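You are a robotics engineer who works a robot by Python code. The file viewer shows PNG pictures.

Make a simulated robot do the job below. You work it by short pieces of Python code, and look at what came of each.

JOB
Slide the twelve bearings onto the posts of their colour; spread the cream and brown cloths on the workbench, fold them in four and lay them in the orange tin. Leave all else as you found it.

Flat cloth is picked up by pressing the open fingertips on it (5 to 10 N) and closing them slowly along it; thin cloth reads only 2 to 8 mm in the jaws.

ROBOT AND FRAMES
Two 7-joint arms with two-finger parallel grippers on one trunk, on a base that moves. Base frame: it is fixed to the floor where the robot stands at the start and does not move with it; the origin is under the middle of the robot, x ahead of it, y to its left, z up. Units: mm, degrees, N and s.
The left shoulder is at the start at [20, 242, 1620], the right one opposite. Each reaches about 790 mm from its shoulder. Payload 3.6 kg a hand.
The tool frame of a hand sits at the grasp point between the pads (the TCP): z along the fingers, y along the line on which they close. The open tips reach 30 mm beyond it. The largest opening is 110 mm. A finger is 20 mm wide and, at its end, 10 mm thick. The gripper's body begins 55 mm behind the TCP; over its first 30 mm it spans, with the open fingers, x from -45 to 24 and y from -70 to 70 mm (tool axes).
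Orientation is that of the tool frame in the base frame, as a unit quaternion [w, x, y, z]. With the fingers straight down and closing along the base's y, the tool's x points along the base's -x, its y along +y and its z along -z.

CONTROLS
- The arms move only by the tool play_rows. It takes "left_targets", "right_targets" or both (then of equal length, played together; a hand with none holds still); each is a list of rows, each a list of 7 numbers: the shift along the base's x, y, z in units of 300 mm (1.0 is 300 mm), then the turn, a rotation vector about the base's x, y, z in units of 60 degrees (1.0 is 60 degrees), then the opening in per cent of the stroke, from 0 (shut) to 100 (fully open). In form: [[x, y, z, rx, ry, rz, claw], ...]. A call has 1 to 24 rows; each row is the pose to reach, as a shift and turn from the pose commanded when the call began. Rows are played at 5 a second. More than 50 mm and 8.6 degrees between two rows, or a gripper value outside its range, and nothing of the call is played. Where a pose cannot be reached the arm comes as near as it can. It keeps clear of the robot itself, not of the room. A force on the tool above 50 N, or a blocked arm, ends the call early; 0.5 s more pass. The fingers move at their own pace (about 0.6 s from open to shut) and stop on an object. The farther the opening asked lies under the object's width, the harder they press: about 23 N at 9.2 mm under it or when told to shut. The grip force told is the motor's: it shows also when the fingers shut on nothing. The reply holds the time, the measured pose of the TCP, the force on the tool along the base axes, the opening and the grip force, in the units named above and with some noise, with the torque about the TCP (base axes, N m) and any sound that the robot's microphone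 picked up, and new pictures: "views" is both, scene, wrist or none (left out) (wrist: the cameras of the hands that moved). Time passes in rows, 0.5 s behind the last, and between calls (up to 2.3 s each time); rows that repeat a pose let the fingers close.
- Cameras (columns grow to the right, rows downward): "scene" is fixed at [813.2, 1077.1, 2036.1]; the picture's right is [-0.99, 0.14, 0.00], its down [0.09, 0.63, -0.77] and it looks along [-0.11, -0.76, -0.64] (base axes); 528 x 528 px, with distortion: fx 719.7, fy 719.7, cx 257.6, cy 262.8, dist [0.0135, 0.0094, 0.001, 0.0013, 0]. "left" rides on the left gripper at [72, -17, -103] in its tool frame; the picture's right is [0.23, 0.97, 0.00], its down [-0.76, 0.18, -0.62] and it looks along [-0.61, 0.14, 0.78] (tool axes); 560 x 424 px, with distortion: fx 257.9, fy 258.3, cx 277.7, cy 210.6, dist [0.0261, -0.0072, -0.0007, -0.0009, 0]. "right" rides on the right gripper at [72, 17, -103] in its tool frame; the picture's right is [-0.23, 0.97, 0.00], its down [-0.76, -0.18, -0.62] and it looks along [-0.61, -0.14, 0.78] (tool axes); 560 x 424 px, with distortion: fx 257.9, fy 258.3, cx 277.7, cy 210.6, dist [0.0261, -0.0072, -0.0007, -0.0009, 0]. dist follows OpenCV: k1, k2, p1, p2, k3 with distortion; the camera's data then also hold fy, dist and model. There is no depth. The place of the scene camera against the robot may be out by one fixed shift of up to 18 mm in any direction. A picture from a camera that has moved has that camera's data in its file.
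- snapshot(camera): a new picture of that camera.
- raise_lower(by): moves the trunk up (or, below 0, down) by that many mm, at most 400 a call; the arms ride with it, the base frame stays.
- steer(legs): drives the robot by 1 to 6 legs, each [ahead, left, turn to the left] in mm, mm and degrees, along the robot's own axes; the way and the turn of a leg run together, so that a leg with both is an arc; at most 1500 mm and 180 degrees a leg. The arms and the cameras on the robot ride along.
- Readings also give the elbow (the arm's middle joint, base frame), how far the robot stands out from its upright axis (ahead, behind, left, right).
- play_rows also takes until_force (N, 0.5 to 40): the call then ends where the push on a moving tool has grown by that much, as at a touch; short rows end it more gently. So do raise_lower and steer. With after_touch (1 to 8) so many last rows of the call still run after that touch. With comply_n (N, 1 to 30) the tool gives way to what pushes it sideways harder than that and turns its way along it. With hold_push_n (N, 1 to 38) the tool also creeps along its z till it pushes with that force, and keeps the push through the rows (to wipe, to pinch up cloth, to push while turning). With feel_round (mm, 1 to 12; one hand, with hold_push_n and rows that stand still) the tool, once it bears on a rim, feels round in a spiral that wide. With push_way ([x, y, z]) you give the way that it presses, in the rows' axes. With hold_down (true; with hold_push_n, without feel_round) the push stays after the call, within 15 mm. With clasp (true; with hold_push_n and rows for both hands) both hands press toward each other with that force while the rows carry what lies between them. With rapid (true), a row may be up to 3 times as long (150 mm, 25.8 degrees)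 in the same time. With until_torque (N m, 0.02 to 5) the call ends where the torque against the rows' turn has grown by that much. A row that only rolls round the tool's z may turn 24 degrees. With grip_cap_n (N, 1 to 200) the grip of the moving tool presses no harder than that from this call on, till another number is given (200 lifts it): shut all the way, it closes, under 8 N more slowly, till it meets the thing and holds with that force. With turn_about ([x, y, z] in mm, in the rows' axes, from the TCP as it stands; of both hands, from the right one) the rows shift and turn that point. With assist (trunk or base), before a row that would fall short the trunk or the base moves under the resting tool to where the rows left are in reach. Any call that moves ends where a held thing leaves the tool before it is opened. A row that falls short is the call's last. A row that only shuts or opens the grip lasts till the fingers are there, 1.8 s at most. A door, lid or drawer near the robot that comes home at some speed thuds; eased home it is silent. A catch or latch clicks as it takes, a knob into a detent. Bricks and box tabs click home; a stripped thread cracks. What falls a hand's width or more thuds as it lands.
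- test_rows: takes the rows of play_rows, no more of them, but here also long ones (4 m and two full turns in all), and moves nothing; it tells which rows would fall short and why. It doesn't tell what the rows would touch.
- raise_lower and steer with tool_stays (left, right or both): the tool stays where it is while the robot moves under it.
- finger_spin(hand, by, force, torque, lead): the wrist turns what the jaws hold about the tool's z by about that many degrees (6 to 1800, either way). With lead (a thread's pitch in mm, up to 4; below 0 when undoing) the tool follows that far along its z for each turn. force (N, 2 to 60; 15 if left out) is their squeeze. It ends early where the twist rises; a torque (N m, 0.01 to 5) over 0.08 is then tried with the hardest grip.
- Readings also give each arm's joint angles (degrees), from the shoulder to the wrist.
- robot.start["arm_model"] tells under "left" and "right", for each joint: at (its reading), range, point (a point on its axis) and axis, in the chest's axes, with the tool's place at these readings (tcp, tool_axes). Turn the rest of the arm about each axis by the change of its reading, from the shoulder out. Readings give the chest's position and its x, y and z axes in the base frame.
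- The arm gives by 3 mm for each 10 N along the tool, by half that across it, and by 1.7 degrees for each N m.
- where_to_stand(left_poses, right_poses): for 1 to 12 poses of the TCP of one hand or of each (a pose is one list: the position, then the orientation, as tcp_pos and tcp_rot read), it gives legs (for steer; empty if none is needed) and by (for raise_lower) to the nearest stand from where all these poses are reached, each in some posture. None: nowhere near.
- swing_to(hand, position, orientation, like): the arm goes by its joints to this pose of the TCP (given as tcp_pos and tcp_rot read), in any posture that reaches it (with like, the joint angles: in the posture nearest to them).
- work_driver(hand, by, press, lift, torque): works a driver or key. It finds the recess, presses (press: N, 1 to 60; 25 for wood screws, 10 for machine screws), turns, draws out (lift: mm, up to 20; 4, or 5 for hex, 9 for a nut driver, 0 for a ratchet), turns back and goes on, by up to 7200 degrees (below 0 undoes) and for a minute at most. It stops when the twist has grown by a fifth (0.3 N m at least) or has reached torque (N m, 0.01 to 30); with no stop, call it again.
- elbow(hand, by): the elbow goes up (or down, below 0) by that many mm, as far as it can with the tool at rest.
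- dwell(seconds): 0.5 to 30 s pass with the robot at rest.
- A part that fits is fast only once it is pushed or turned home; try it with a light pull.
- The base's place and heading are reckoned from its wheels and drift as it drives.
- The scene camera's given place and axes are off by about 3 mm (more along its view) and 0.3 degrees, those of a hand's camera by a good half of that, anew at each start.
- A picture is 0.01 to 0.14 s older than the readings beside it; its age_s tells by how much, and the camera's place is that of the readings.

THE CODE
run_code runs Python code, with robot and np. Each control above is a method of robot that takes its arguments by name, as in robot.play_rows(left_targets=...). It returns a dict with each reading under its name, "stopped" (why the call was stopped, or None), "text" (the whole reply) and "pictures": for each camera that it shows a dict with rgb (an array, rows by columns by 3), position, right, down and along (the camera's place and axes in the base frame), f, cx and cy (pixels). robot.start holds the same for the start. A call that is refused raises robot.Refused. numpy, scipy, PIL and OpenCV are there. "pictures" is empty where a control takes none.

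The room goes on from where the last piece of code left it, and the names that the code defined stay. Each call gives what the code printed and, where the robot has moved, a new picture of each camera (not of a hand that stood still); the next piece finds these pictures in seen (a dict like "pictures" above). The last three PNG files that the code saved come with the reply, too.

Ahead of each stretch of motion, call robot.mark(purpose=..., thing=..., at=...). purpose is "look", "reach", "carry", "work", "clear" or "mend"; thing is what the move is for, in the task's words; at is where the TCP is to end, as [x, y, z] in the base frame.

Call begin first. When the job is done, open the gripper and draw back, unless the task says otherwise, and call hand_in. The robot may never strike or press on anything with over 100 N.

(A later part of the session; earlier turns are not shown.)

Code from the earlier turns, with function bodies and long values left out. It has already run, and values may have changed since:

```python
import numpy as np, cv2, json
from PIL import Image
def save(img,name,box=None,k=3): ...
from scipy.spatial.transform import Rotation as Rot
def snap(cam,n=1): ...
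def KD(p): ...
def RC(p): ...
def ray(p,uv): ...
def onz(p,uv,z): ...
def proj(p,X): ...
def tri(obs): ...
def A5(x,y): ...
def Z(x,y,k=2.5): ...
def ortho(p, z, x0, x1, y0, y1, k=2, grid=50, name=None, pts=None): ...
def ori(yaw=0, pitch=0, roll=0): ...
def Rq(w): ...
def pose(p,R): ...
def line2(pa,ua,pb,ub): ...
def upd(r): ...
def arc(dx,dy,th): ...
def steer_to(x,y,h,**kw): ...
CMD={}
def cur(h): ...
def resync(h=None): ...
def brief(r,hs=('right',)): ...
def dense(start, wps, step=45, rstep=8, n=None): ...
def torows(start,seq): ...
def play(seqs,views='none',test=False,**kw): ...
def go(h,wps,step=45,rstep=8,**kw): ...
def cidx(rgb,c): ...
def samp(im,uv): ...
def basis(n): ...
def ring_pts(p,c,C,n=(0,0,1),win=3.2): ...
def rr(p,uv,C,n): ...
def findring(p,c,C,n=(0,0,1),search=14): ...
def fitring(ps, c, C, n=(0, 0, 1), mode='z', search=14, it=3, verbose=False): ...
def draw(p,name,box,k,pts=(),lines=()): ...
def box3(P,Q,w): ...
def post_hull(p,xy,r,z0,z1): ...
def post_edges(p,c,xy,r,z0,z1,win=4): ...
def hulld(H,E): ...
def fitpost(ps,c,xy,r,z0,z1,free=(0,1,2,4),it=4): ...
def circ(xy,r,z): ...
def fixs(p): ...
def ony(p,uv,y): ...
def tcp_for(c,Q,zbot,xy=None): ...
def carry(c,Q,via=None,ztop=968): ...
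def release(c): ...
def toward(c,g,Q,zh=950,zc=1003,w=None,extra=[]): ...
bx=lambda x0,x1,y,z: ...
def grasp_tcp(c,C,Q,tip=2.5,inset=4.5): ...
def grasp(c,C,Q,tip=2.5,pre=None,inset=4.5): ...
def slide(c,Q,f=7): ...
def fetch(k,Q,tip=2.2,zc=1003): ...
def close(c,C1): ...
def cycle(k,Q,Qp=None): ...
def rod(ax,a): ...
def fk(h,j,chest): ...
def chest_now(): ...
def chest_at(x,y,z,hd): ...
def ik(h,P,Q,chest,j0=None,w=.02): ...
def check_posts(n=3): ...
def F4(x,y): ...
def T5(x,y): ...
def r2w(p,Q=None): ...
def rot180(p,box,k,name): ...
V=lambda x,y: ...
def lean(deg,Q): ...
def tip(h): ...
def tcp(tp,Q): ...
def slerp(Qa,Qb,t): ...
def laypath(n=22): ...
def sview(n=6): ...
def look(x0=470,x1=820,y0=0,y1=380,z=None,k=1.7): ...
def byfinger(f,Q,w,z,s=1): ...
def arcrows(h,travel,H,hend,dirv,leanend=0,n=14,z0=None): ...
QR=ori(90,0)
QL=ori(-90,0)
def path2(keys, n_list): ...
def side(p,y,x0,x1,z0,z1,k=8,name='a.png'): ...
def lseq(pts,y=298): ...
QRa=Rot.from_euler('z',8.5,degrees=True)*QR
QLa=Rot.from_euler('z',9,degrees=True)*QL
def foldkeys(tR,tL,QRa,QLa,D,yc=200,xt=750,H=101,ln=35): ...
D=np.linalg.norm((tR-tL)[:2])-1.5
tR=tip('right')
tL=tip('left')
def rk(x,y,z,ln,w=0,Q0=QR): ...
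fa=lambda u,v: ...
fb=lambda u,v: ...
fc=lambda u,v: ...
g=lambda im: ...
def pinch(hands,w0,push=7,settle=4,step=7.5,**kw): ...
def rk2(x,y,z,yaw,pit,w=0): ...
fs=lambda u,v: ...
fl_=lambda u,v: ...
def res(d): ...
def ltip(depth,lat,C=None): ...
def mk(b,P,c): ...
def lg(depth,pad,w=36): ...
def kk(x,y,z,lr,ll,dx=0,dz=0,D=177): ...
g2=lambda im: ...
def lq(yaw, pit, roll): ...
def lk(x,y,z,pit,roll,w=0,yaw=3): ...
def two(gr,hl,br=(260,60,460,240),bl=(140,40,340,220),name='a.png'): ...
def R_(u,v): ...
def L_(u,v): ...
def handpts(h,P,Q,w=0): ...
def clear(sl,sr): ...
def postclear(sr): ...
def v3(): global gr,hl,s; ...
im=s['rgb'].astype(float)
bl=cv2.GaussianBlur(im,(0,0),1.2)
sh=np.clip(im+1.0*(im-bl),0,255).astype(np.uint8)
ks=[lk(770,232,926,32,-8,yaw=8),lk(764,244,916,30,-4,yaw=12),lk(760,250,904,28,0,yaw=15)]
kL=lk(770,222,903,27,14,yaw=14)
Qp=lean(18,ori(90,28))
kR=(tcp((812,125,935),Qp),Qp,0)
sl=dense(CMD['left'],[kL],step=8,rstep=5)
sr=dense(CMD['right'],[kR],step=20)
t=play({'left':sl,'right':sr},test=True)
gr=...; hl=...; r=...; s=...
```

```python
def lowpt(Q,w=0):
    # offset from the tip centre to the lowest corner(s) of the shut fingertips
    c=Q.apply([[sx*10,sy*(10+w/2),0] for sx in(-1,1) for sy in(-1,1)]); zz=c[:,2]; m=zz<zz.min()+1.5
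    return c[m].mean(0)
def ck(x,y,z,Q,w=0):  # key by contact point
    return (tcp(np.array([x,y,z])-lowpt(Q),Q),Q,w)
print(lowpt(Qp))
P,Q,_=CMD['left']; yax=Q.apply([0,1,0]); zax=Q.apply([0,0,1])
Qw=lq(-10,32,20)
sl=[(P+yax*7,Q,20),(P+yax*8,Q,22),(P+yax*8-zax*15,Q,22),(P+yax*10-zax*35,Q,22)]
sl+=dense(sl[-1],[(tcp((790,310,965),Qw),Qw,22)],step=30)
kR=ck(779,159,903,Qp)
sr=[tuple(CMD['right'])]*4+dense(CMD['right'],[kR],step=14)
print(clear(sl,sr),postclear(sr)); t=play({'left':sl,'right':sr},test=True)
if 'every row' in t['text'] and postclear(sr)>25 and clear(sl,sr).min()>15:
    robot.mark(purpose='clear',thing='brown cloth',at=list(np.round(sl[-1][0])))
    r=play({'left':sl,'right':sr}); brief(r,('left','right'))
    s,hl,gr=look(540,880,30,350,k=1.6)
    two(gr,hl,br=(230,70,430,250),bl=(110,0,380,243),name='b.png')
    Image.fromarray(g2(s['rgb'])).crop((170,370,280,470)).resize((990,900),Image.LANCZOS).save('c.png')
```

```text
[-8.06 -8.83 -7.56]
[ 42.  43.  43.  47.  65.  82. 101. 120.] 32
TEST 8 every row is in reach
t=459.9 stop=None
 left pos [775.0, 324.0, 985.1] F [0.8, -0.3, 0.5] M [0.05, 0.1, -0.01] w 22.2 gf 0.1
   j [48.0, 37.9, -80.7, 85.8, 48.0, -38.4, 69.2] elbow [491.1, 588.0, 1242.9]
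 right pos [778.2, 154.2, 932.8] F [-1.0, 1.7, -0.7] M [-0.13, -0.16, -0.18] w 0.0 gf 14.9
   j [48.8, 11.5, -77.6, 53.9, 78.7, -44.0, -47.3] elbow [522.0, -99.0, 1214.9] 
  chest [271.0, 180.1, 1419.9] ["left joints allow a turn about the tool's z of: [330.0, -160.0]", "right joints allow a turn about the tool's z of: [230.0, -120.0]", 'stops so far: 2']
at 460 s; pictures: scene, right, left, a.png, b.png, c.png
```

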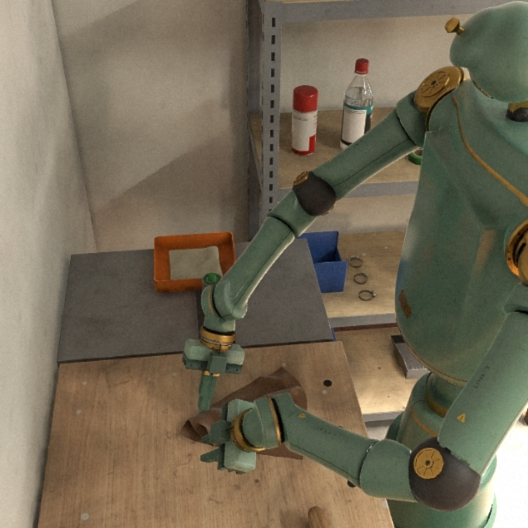

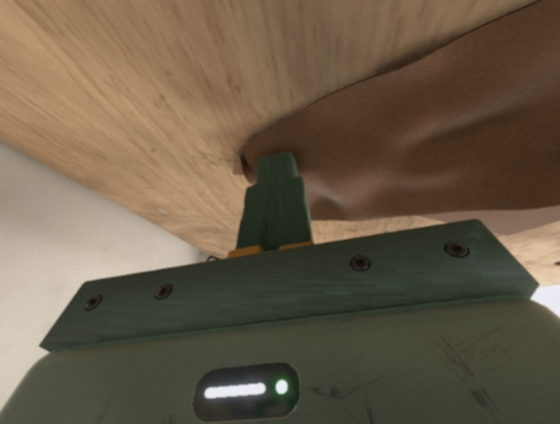

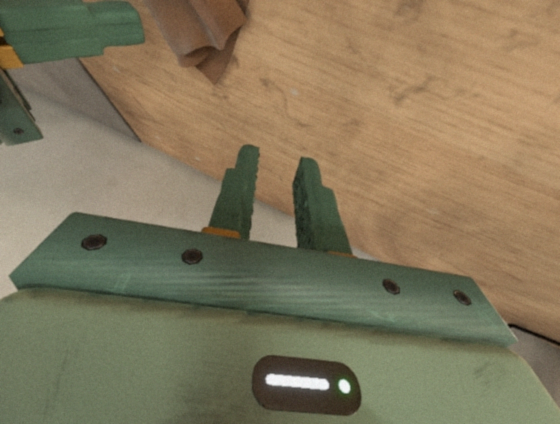

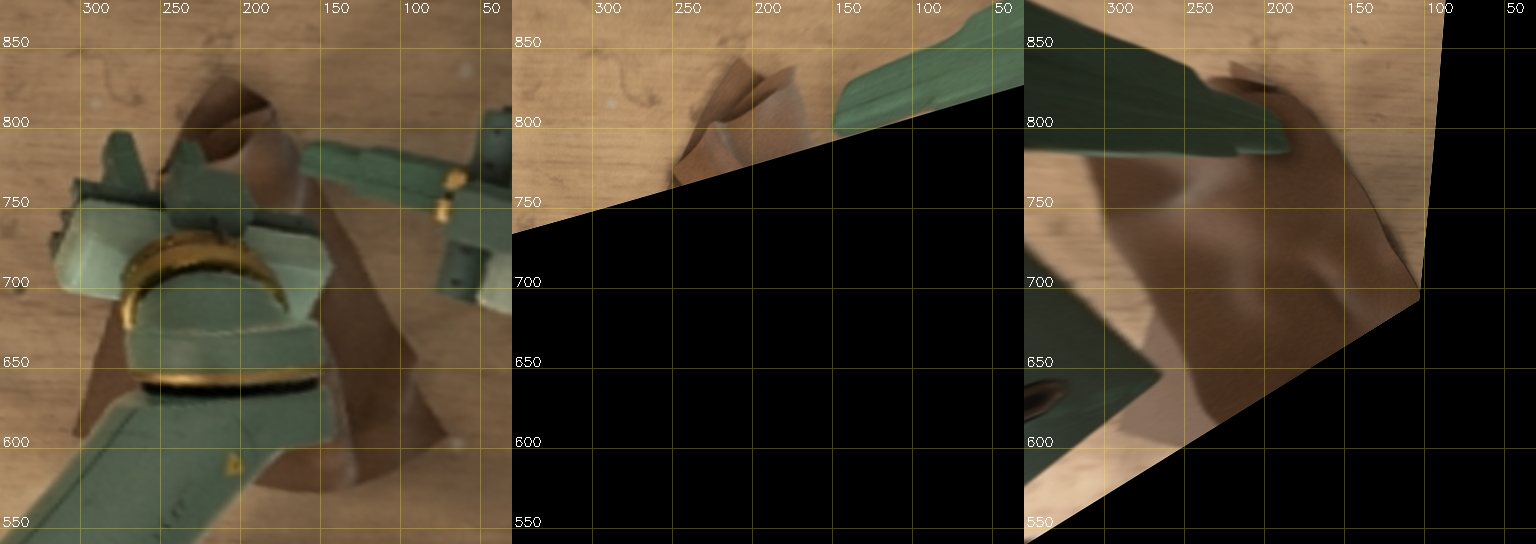

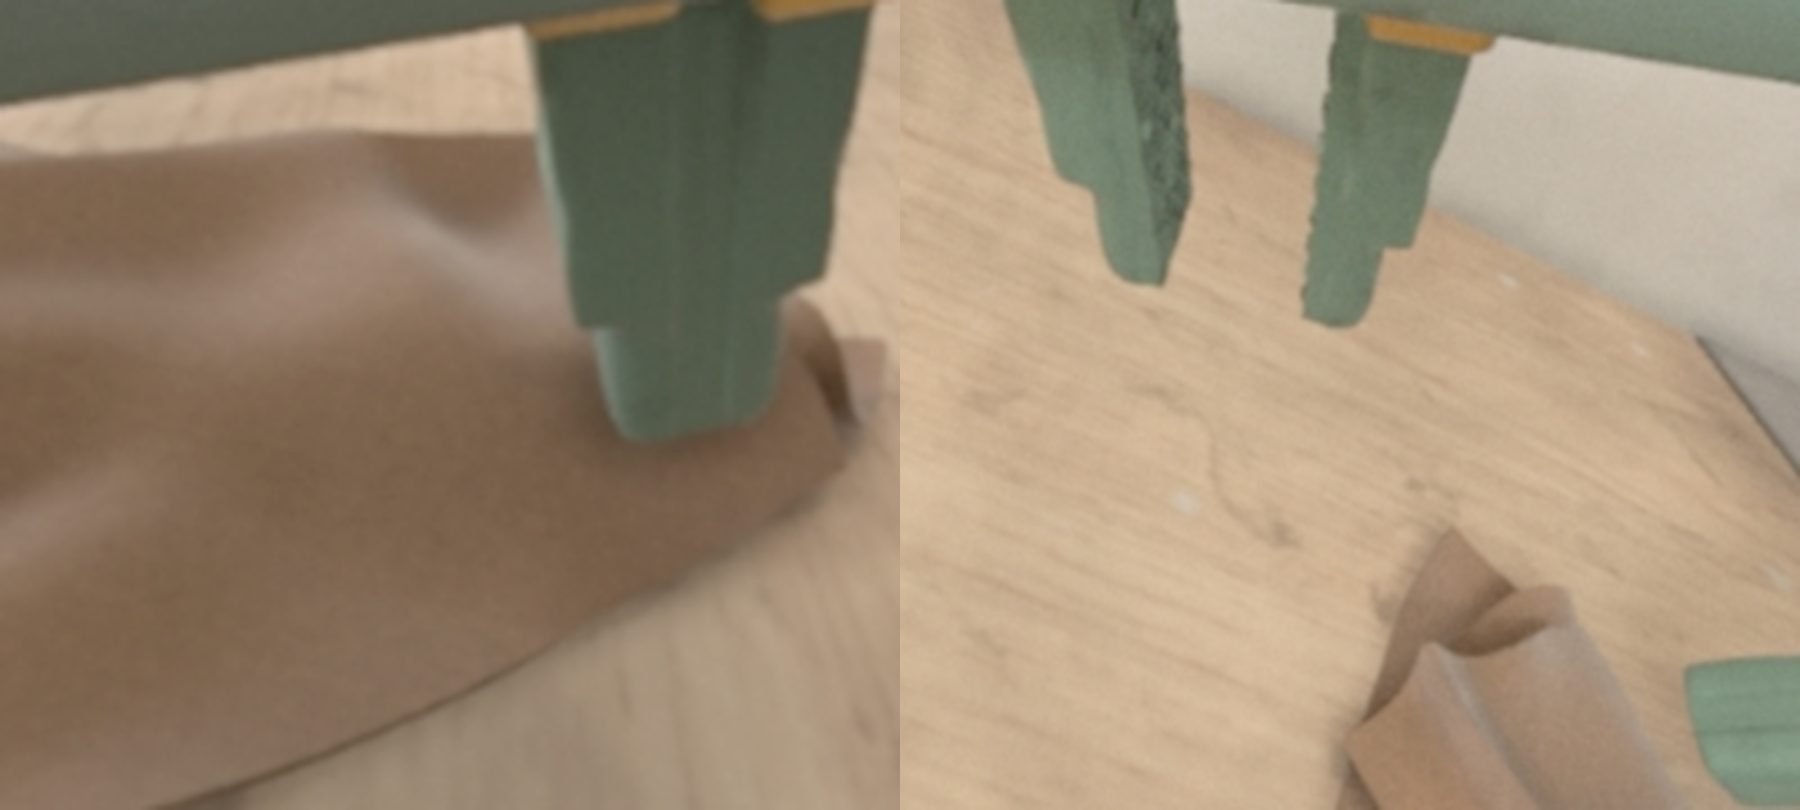

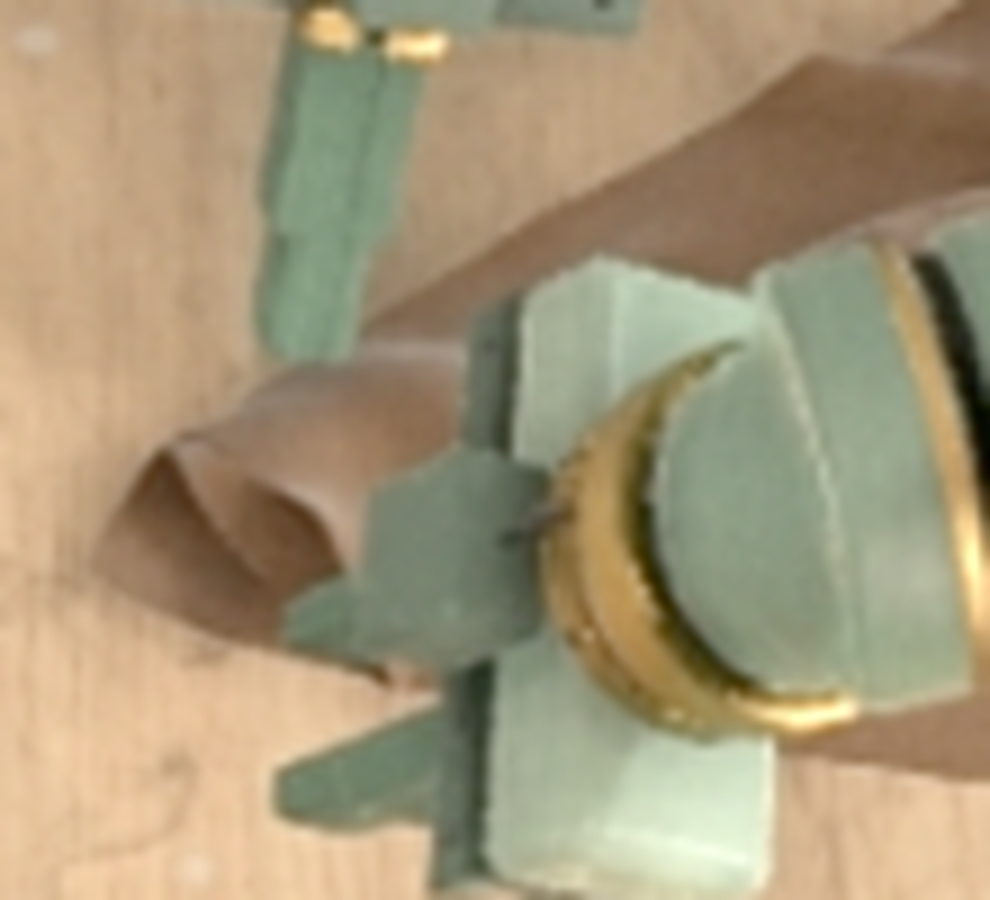

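```python
k1=ck(780,156,888,Qp); k2=ck(791,123,888,Qp); k3=ck(796,88,888,Qp)
seq=[k1]*5+dense(k1,[k2,k3],step=10)+[k3]
print(postclear(seq),len(seq)); t=play({'right':seq},test=True)
if 'every row' in t['text'] and postclear(seq)>20:
    robot.mark(purpose='work',thing='brown cloth',at=list(np.round(k3[0])))
    r=go('right',[k1],step=8)
    r=play({'right':seq},hold_push_n=6,push_way=[0,0,-1],hold_down=True); CMD['right'][2]=0; brief(r,('right',))
    s,hl,gr=look(540,880,30,350,k=1.6)
    two(gr,hl,br=(170,70,430,304),bl=(110,0,380,243),name='b.png')
    Image.fromarray(g2(s['rgb'])).crop((170,370,280,470)).resize((990,900),Image.LANCZOS).save('c.png')
```

```text
4 14
TEST 14 every row is in reach
at 460 s; pictures: scene
```

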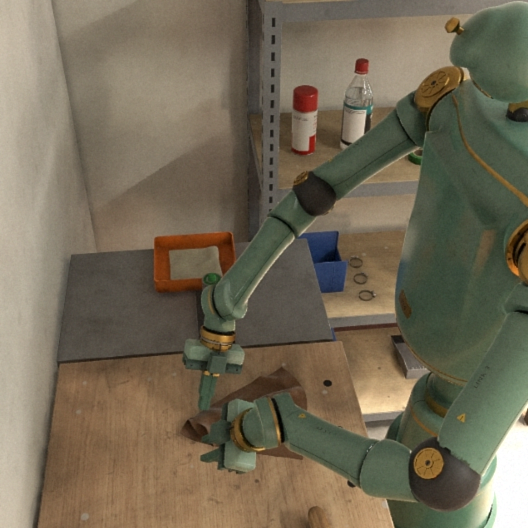

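```python
Qm=lean(23,ori(90,16)); Qe=lean(27,ori(88,6))
print(lowpt(Qm),lowpt(Qe))
def ck2(x,y,z,Q): return (tcp(np.array([x,y,z])-Q.apply([10,10,0]),Q),Q,0)
print(Qp.apply([10,10,0]))
k1=ck2(780,156,888,Qp); k2=ck2(791,123,888,Qm); k3=ck2(796,88,888,Qe)
seq=[k1]*5+dense(k1,[k2,k3],step=10)+[k3]
print(postclear(seq),len(seq),clear([tuple(CMD['left'])],seq)); t=play({'right':seq},test=True)
if 'every row' in t['text'] and postclear(seq)>25:
    robot.mark(purpose='work',thing='brown cloth',at=list(np.round(k3[0])))
    r=go('right',[k1],step=8)
    r=play({'right':seq},hold_push_n=6,push_way=[0,0,-1],hold_down=True); CMD['right'][2]=0; brief(r,('right',))
    s,hl,gr=look(540,880,30,350,k=1.6)
    two(gr,hl,br=(170,70,430,304),bl=(110,0,380,243),name='b.png')
    Image.fromarray(g2(s['rgb'])).crop((170,370,280,470)).resize((990,900),Image.LANCZOS).save('c.png')
```

```text
[-8.13 -9.61 -6.44] [-8.74 -9.59 -5.63]
[-8.06 -8.83 -7.56]
37 13 [128. 128. 128. 128. 128. 132. 136. 140. 142. 144. 146. 148. 148.]
TEST 13 every row is in reach
t=463.8 stop=None
 right pos [790.0, 95.6, 913.8] F [-1.8, 3.8, 6.4] M [-0.19, -0.28, -0.18] w 0.0 gf 14.5
   j [48.2, 12.4, -82.3, 57.8, 46.0, -54.2, -12.8] elbow [518.0, -104.1, 1211.2] 
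  chest [270.2, 180.1, 1420.2] ["right joints allow a turn about the tool's z of: [220.0, -190.0]", 'stops so far: 2']
at 464 s; pictures: scene, right, a.png, b.png, c.png
```

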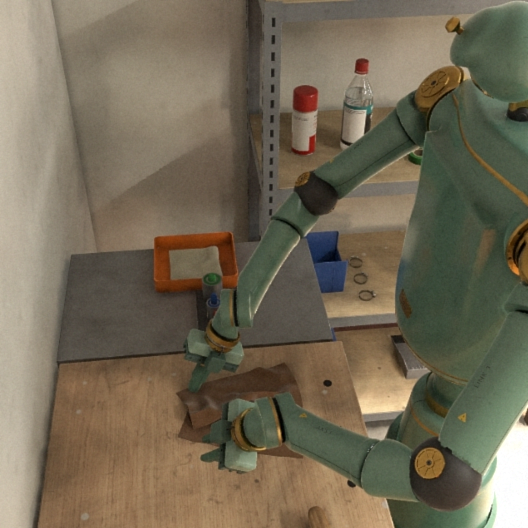

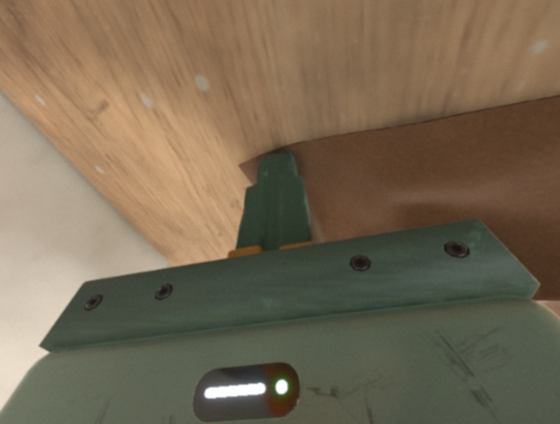

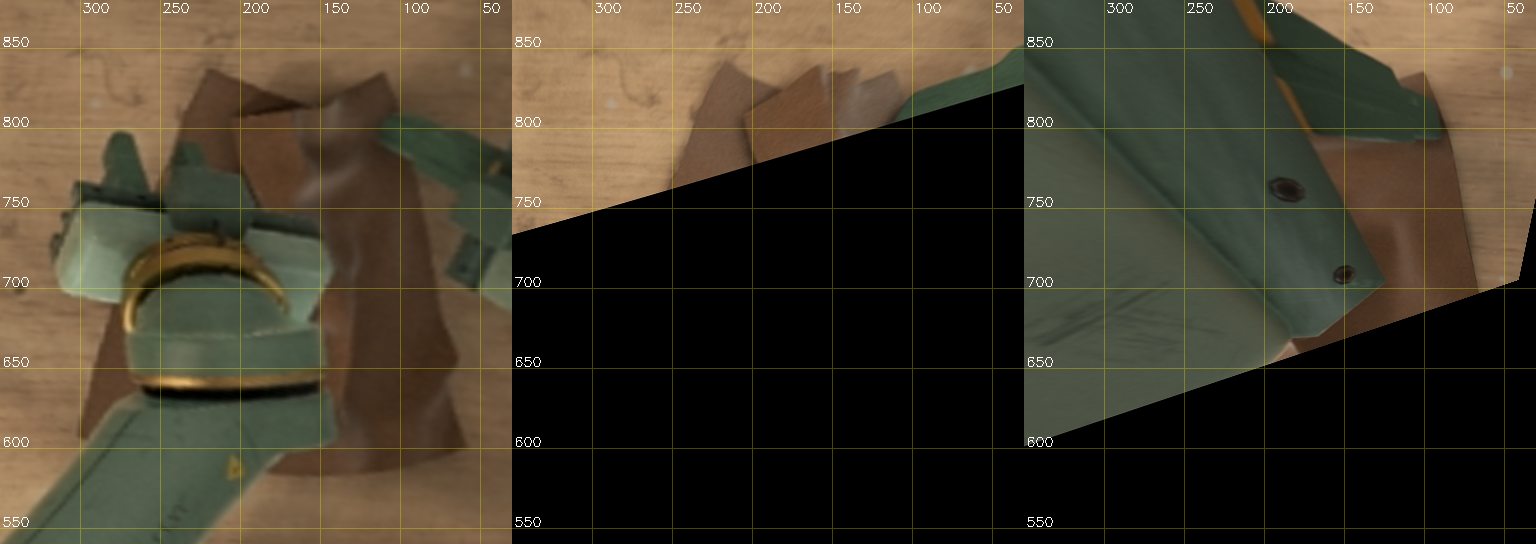

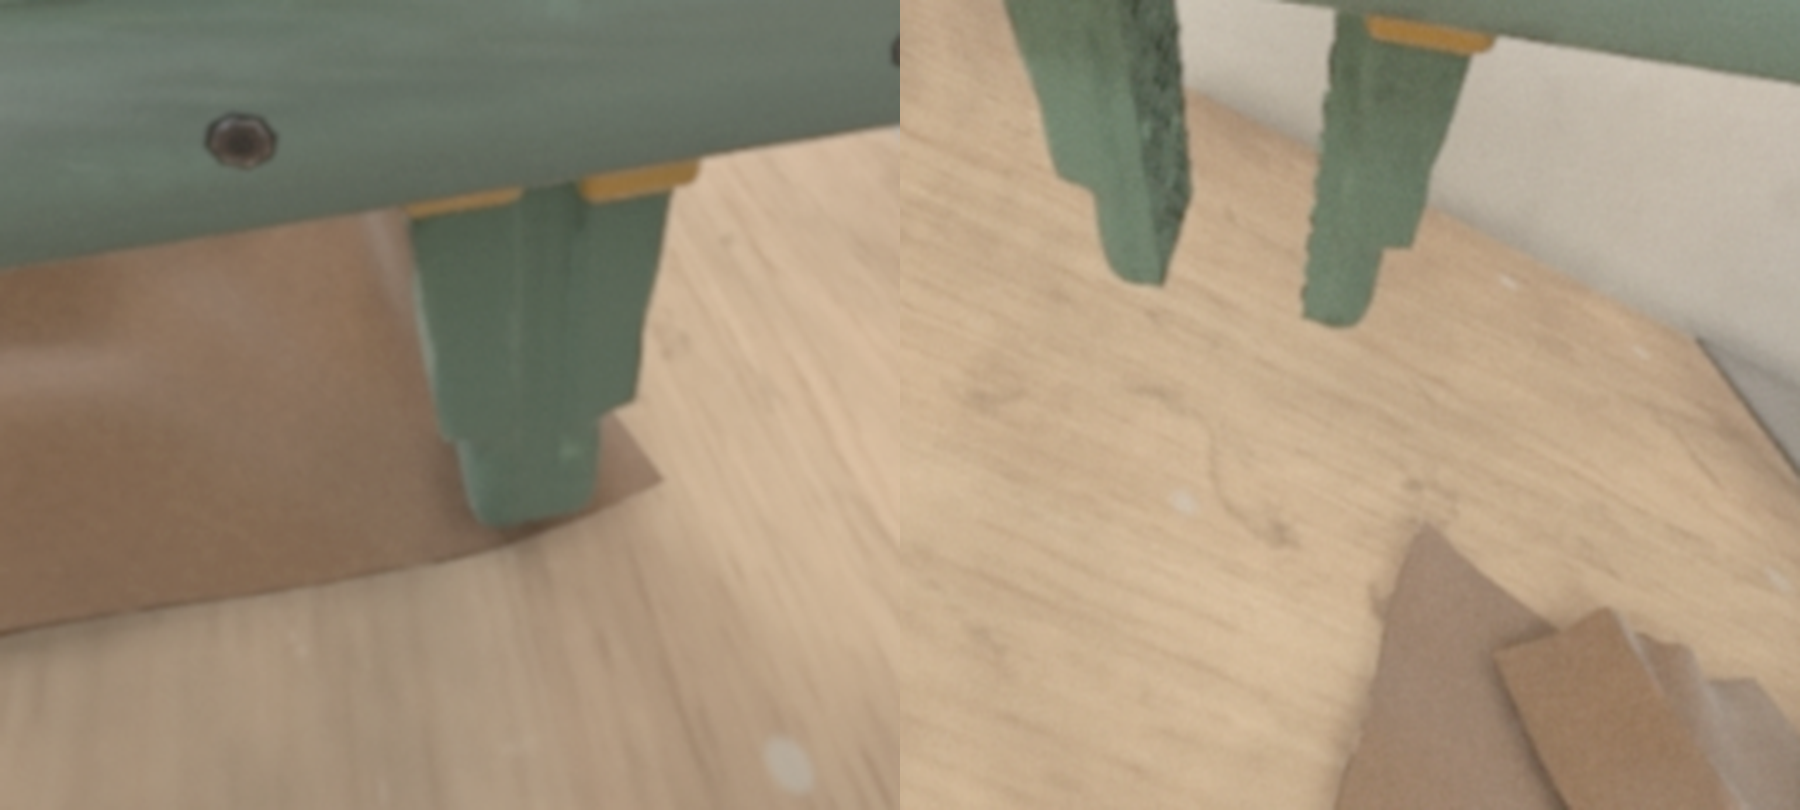

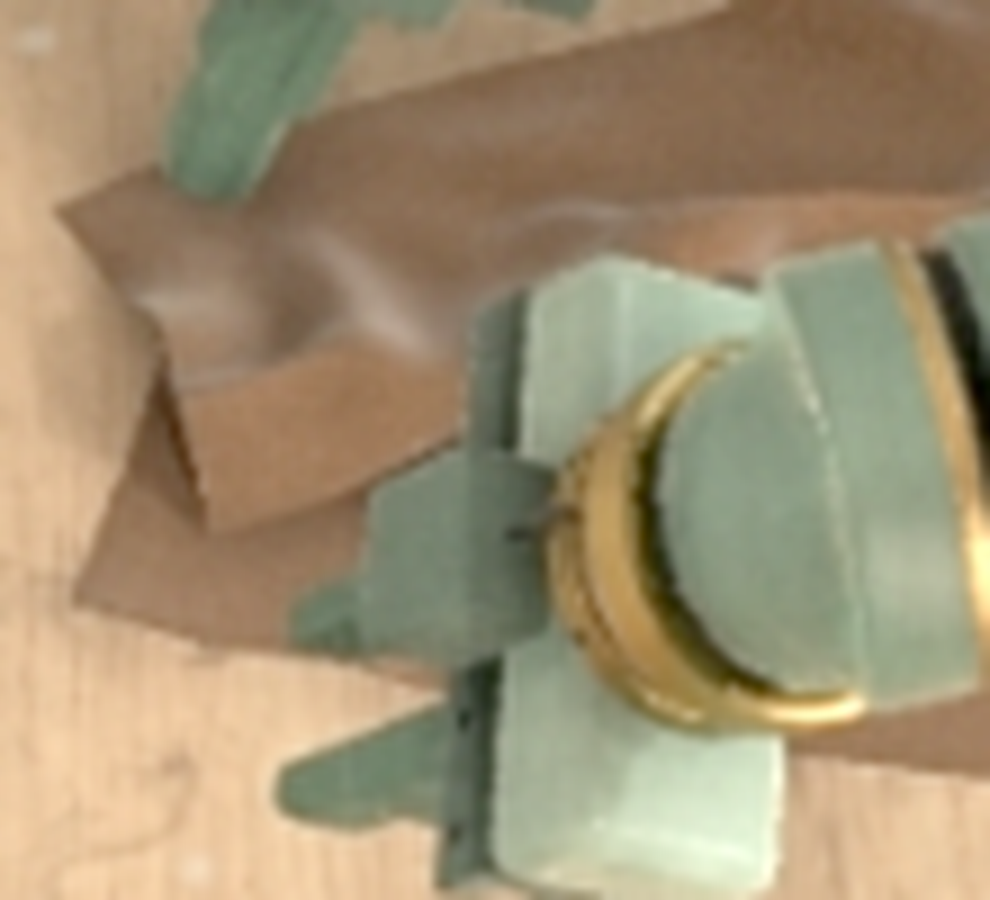

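```python
Ql=lq(0,33,5); print(Ql.apply([10,10,0]))
k0=ck2(817,225,900,Ql); k1=ck2(818,225,888,Ql); k2=ck2(823,268,888,Ql); k3=ck2(822,311,888,Ql)
app=dense(CMD['left'],[ck2(812,240,925,Ql),k0,k1],step=28)
seq=[k1]*5+dense(k1,[k2,k3],step=11)+[k3]
print(clear(app+seq,[tuple(CMD['right'])])); t=play({'left':app+seq},test=True)
if 'every row' in t['text']:
    robot.mark(purpose='reach',thing='brown cloth',at=list(np.round(k1[0])))
    r=play({'left':app})
    robot.mark(purpose='work',thing='brown cloth',at=list(np.round(k3[0])))
    r=play({'left':seq},hold_push_n=6,push_way=[0,0,-1],hold_down=True); CMD['left'][2]=0; brief(r,('left','right'))
    s,hl,gr=look(540,880,30,350,k=1.6)
    two(gr,hl,br=(170,70,430,304),bl=(110,0,380,243),name='b.png')
```

```text
[-8.39  9.49 -6.3 ]
[117.  89.  63.  35.  27.  18.  17.  17.  17.  17.  17.  17.  27.  38.  49.  59.  70.  81.  91. 102. 102.]
TEST 21 every row is in reach
t=468.7 stop=None
 left pos [813.9, 304.1, 912.9] F [-0.5, -1.5, 7.7] M [0.0, 0.1, 0.01] w 0.0 gf 17.9
   j [46.3, 17.1, -79.5, 57.8, 36.5, -48.7, 78.2] elbow [514.7, 482.9, 1207.9]
 right pos [790.1, 95.1, 913.8] F [-1.2, 2.9, 5.7] M [-0.18, -0.26, -0.16] w 0.0 gf 14.3
   j [48.3, 12.2, -82.3, 57.5, 46.1, -54.3, -12.9] elbow [518.1, -102.9, 1211.1] 
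  chest [269.6, 179.2, 1420.1] ["left joints allow a turn about the tool's z of: [290.0, -140.0]", 'stops so far: 2']
at 469 s; pictures: scene, left, a.png, b.png
```

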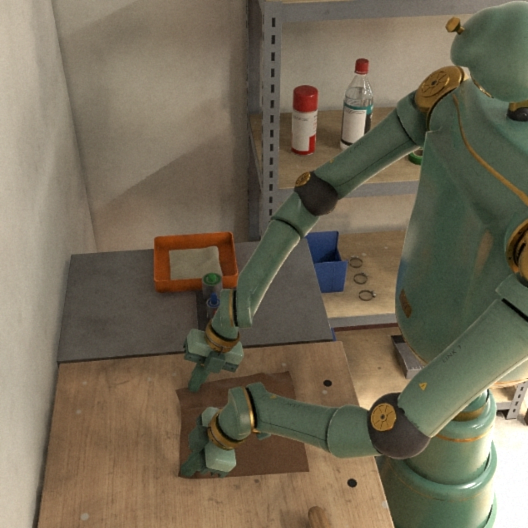

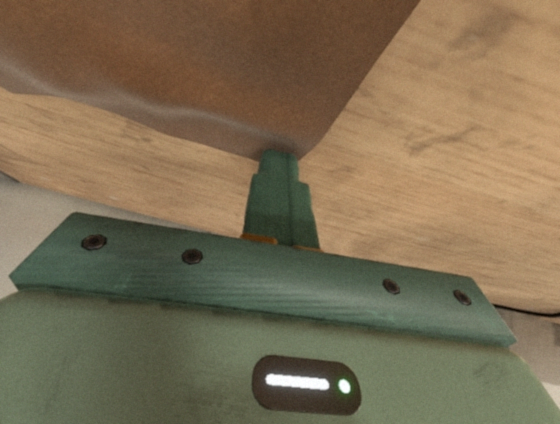

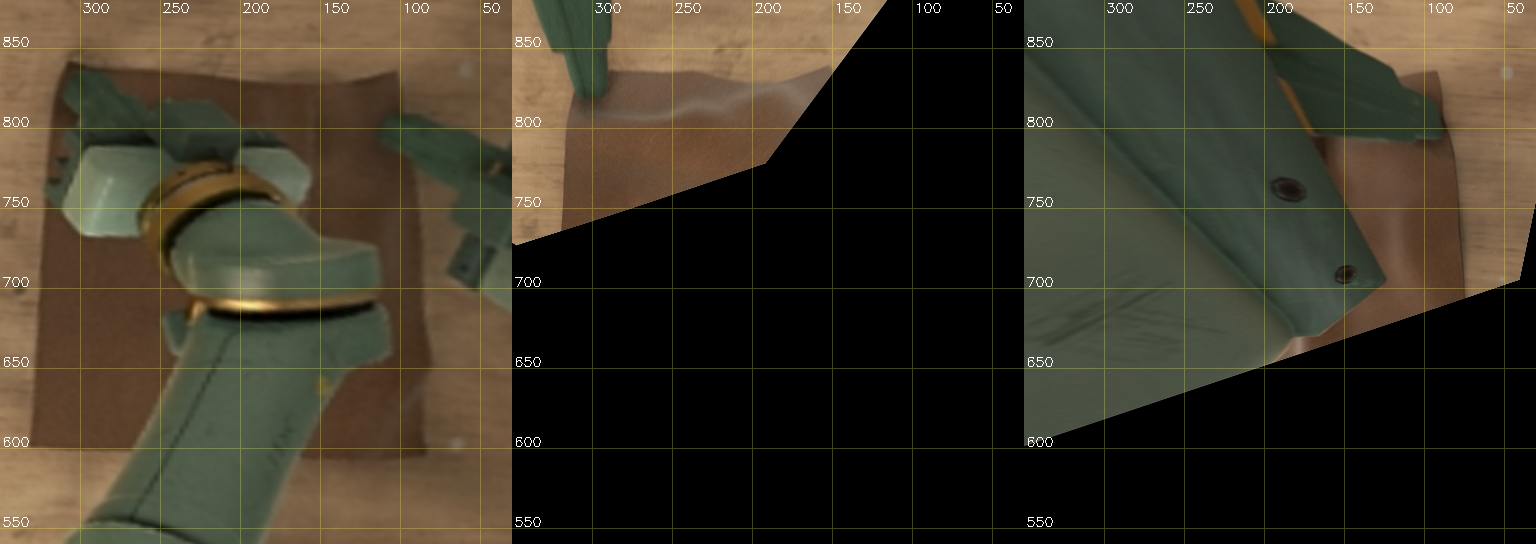

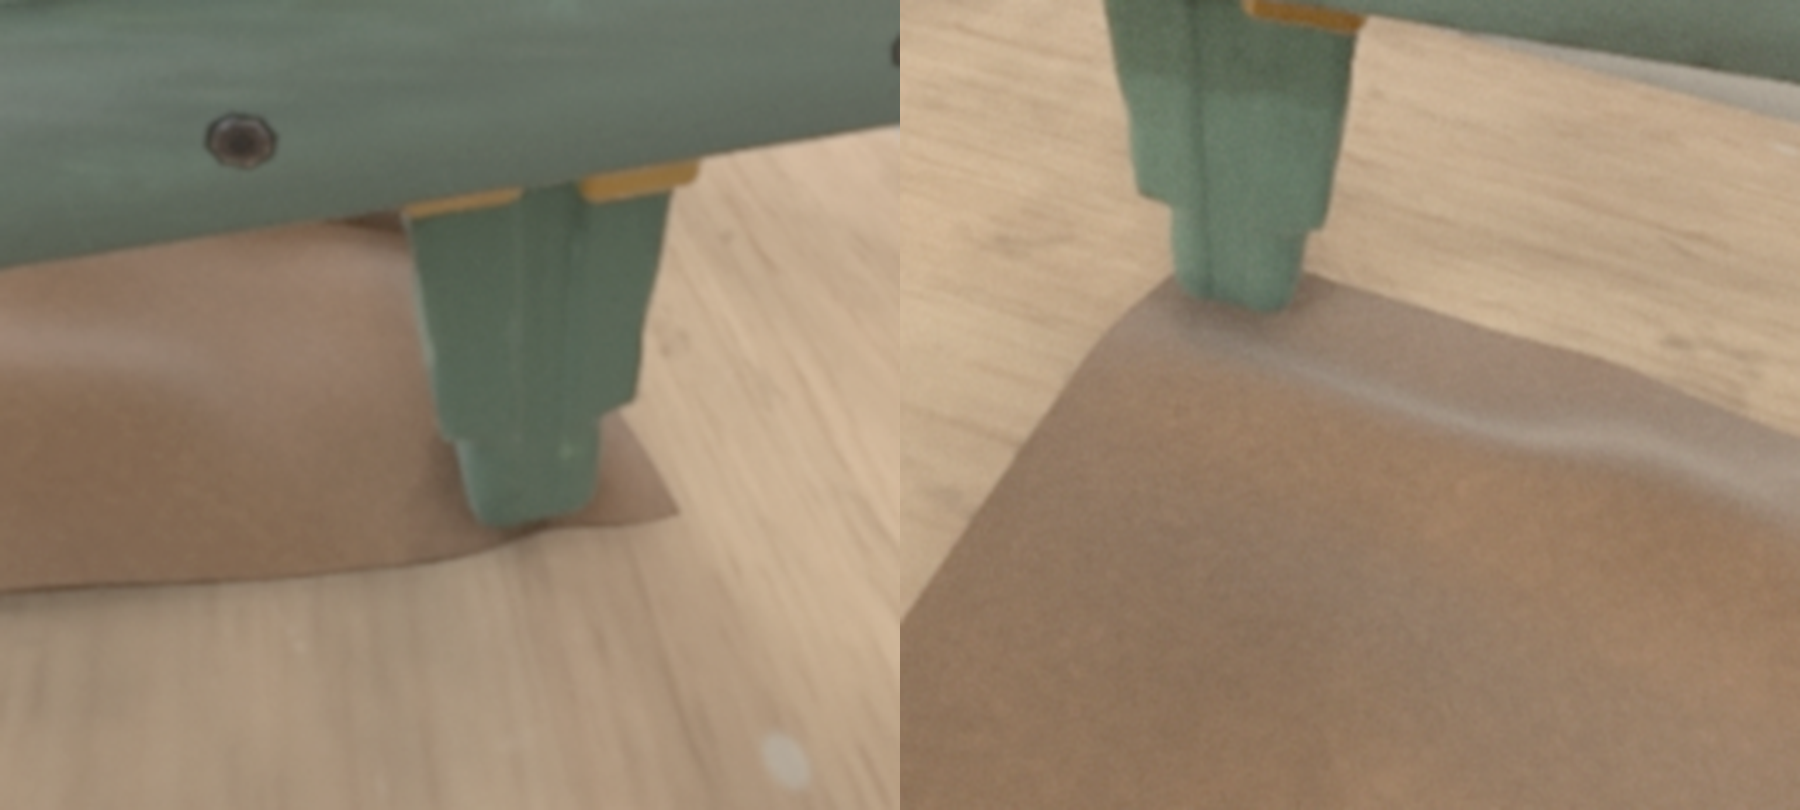

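```python
Qe2=lean(27,ori(88,1))
kr0=tuple(CMD['right']); kl0=tuple(CMD['left'])
cr=kr0[0]+kr0[1].apply([10,10,30]); cl=kl0[0]+kl0[1].apply([10,10,30]); print(cr,cl)
sr=[kr0]+dense(kr0,[ck2(cr[0],cr[1]-13,cr[2],Qe2)],step=4,rstep=1.3); sl=[kl0]+dense(kl0,[ck2(cl[0]-2,cl[1]+22,cl[2],Ql)],step=6)
sr+= [sr[-1]]; sl+=[sl[-1]]
print(postclear(sr),len(sr),len(sl))
if postclear(sr)>25:
    robot.mark(purpose='work',thing='brown cloth',at=list(np.round(sl[-1][0])))
    r=play({'left':sl,'right':sr},hold_push_n=6,push_way=[0,0,-1]); CMD['left'][2]=0; CMD['right'][2]=0; brief(r,('left','right'))
    s,hl,gr=look(540,880,30,370,k=1.6)
    two(gr,hl,br=(170,70,430,304),bl=(110,0,380,243),name='b.png')
```

```text
[794.83  88.98 881.66] [821.96 311.52 881.59]
37 6 6
t=470.2 stop=None
 left pos [811.7, 325.3, 913.2] F [0.9, -3.6, 6.8] M [-0.02, 0.02, 0.01] w 0.0 gf 17.9
   j [45.8, 20.2, -78.9, 60.3, 37.3, -48.2, 77.3] elbow [511.0, 500.0, 1209.0]
 right pos [790.0, 86.1, 913.2] F [-0.4, 4.7, 5.2] M [-0.19, -0.3, -0.18] w 0.0 gf 14.8
   j [48.3, 11.5, -82.4, 57.1, 44.4, -59.4, -9.0] elbow [518.9, -99.1, 1211.2] 
  chest [269.8, 179.3, 1420.1] ["left joints allow a turn about the tool's z of: [300.0, -150.0]", "right joints allow a turn about the tool's z of: [220.0, -190.0]", 'stops so far: 2']
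at 470 s; pictures: scene, right, left, a.png, b.png
```

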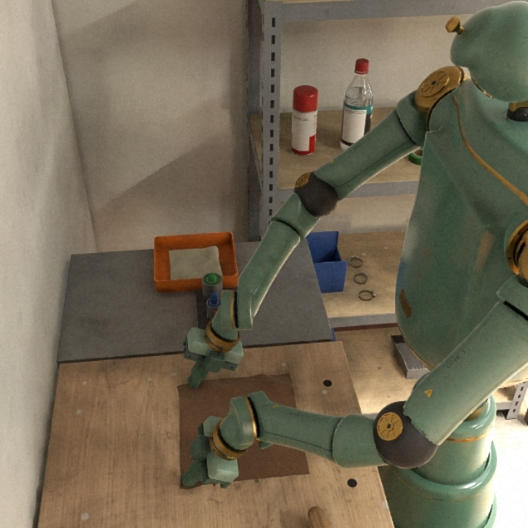

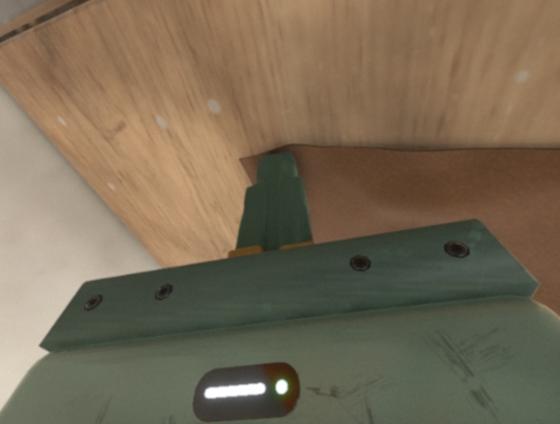

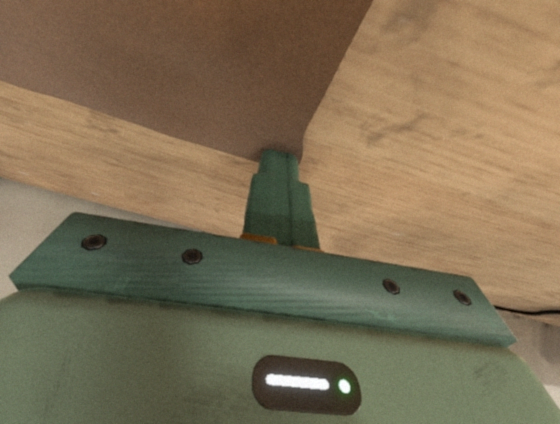

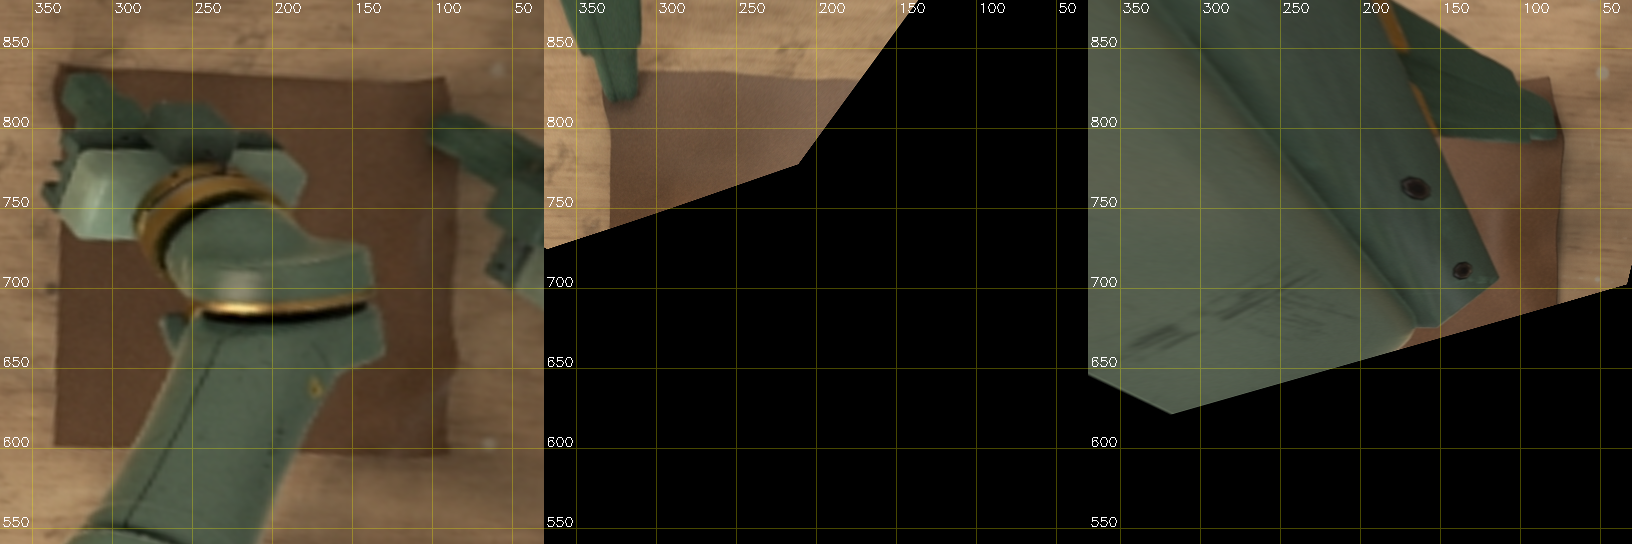

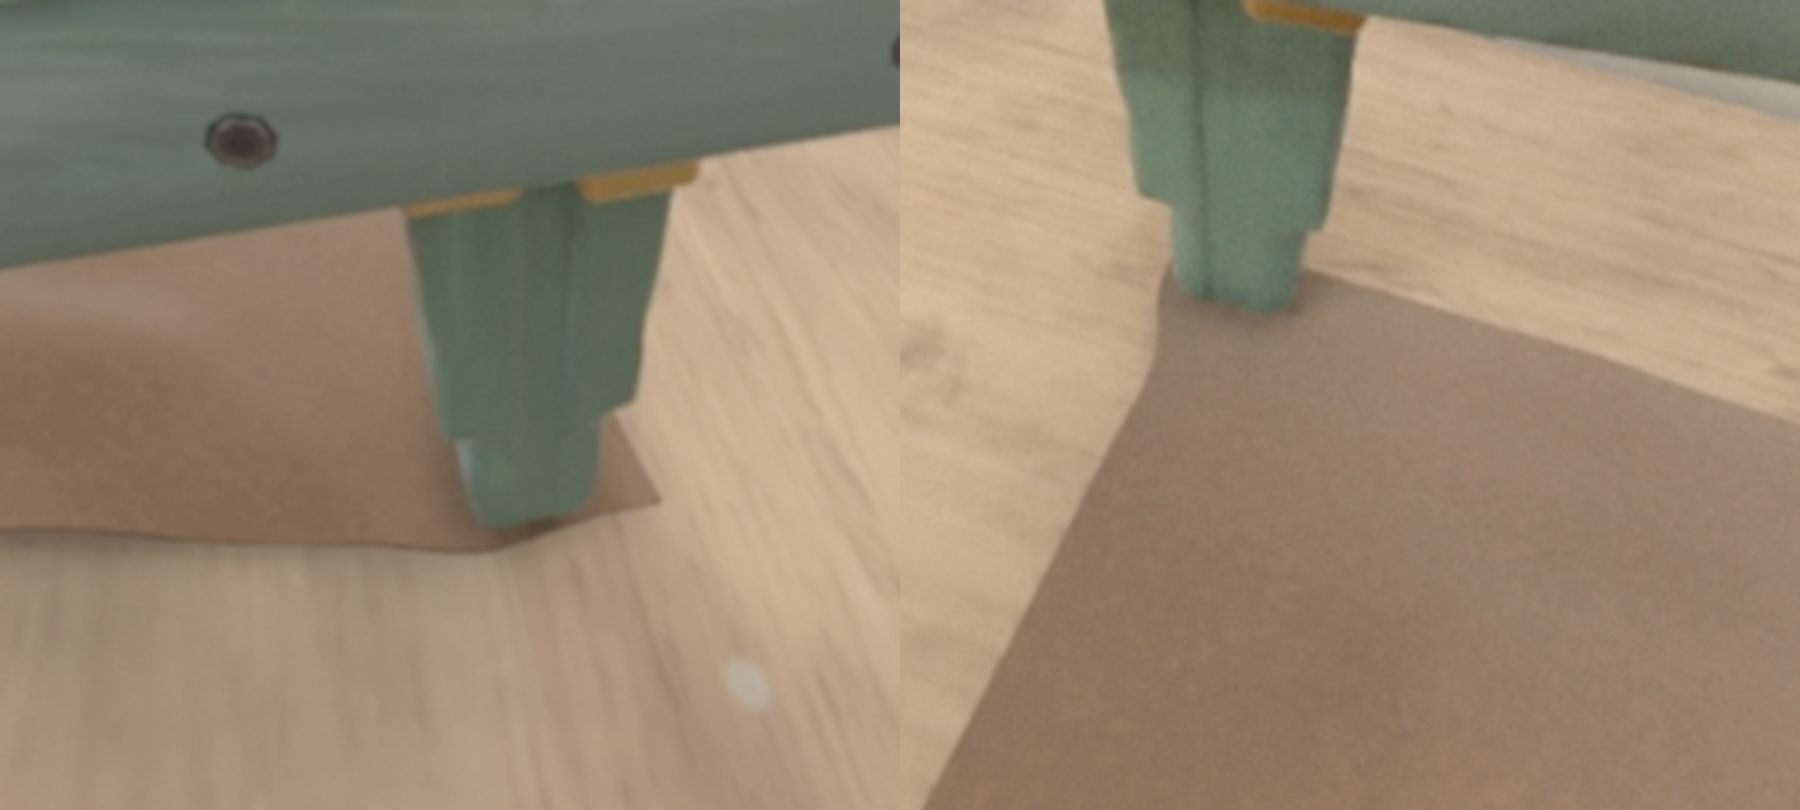

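```python
print(Rot.as_euler(QRa*QR.inv(),'xyz',degrees=True),Rot.as_euler(QLa*QL.inv(),'xyz',degrees=True),D,tR,tL)
kr0=tuple(CMD['right']); kl0=tuple(CMD['left'])
sr=dense(kr0,[(kr0[0]+[-3,0,18],None,0),((750,85,985),lean(12,QR),30),((713,85,985),QR,44)],step=20,rstep=4)
sl=dense(kl0,[(kl0[0]+[-3,0,18],None,0),((760,335,985),slerp(kl0[1],QL,.55),30),((720,335,985),QL,44)],step=30,rstep=8.3)
print(len(sr),len(sl),clear(sl,sr),postclear(sr)); t=play({'left':sl,'right':sr},test=True)
if 'every row' in t['text'] and postclear(sr)>25:
    robot.mark(purpose='reach',thing='brown cloth',at=[713,85,985])
    r=play({'left':sl,'right':sr}); brief(r,('left','right'))
    s,hl,gr=look(560,880,40,380,k=1.7)
```

```text
[0.  0.  8.5] [0. 0. 9.] 214.19319458794078 [647.   93.4 883.4] [616.7 307.  883. ]
8 14 [128. 131. 129. 128. 129. 130. 131. 134. 137. 140. 144. 149. 154. 156.] 50
TEST 14 every row is in reach
t=473.4 stop=None
 left pos [720.2, 337.5, 981.4] F [-0.3, -0.4, 0.8] M [0.06, -0.03, 0.02] w 44.5 gf 0.0
   j [64.3, 28.3, -95.3, 78.7, 92.4, -81.4, -10.4] elbow [551.2, 540.2, 1288.0]
 right pos [712.9, 82.6, 981.8] F [-1.2, 1.7, -1.0] M [-0.21, -0.16, -0.06] w 44.1 gf 0.1
   j [53.0, 17.5, -77.2, 74.2, 84.6, -97.1, -5.8] elbow [531.9, -131.9, 1236.8] 
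  chest [271.1, 179.7, 1420.4] ["left joints allow a turn about the tool's z of: [160.0, -180.0]", "right joints allow a turn about the tool's z of: [180.0, -160.0]", 'stops so far: 2']
at 473 s; pictures: scene, right, left, a.png
```

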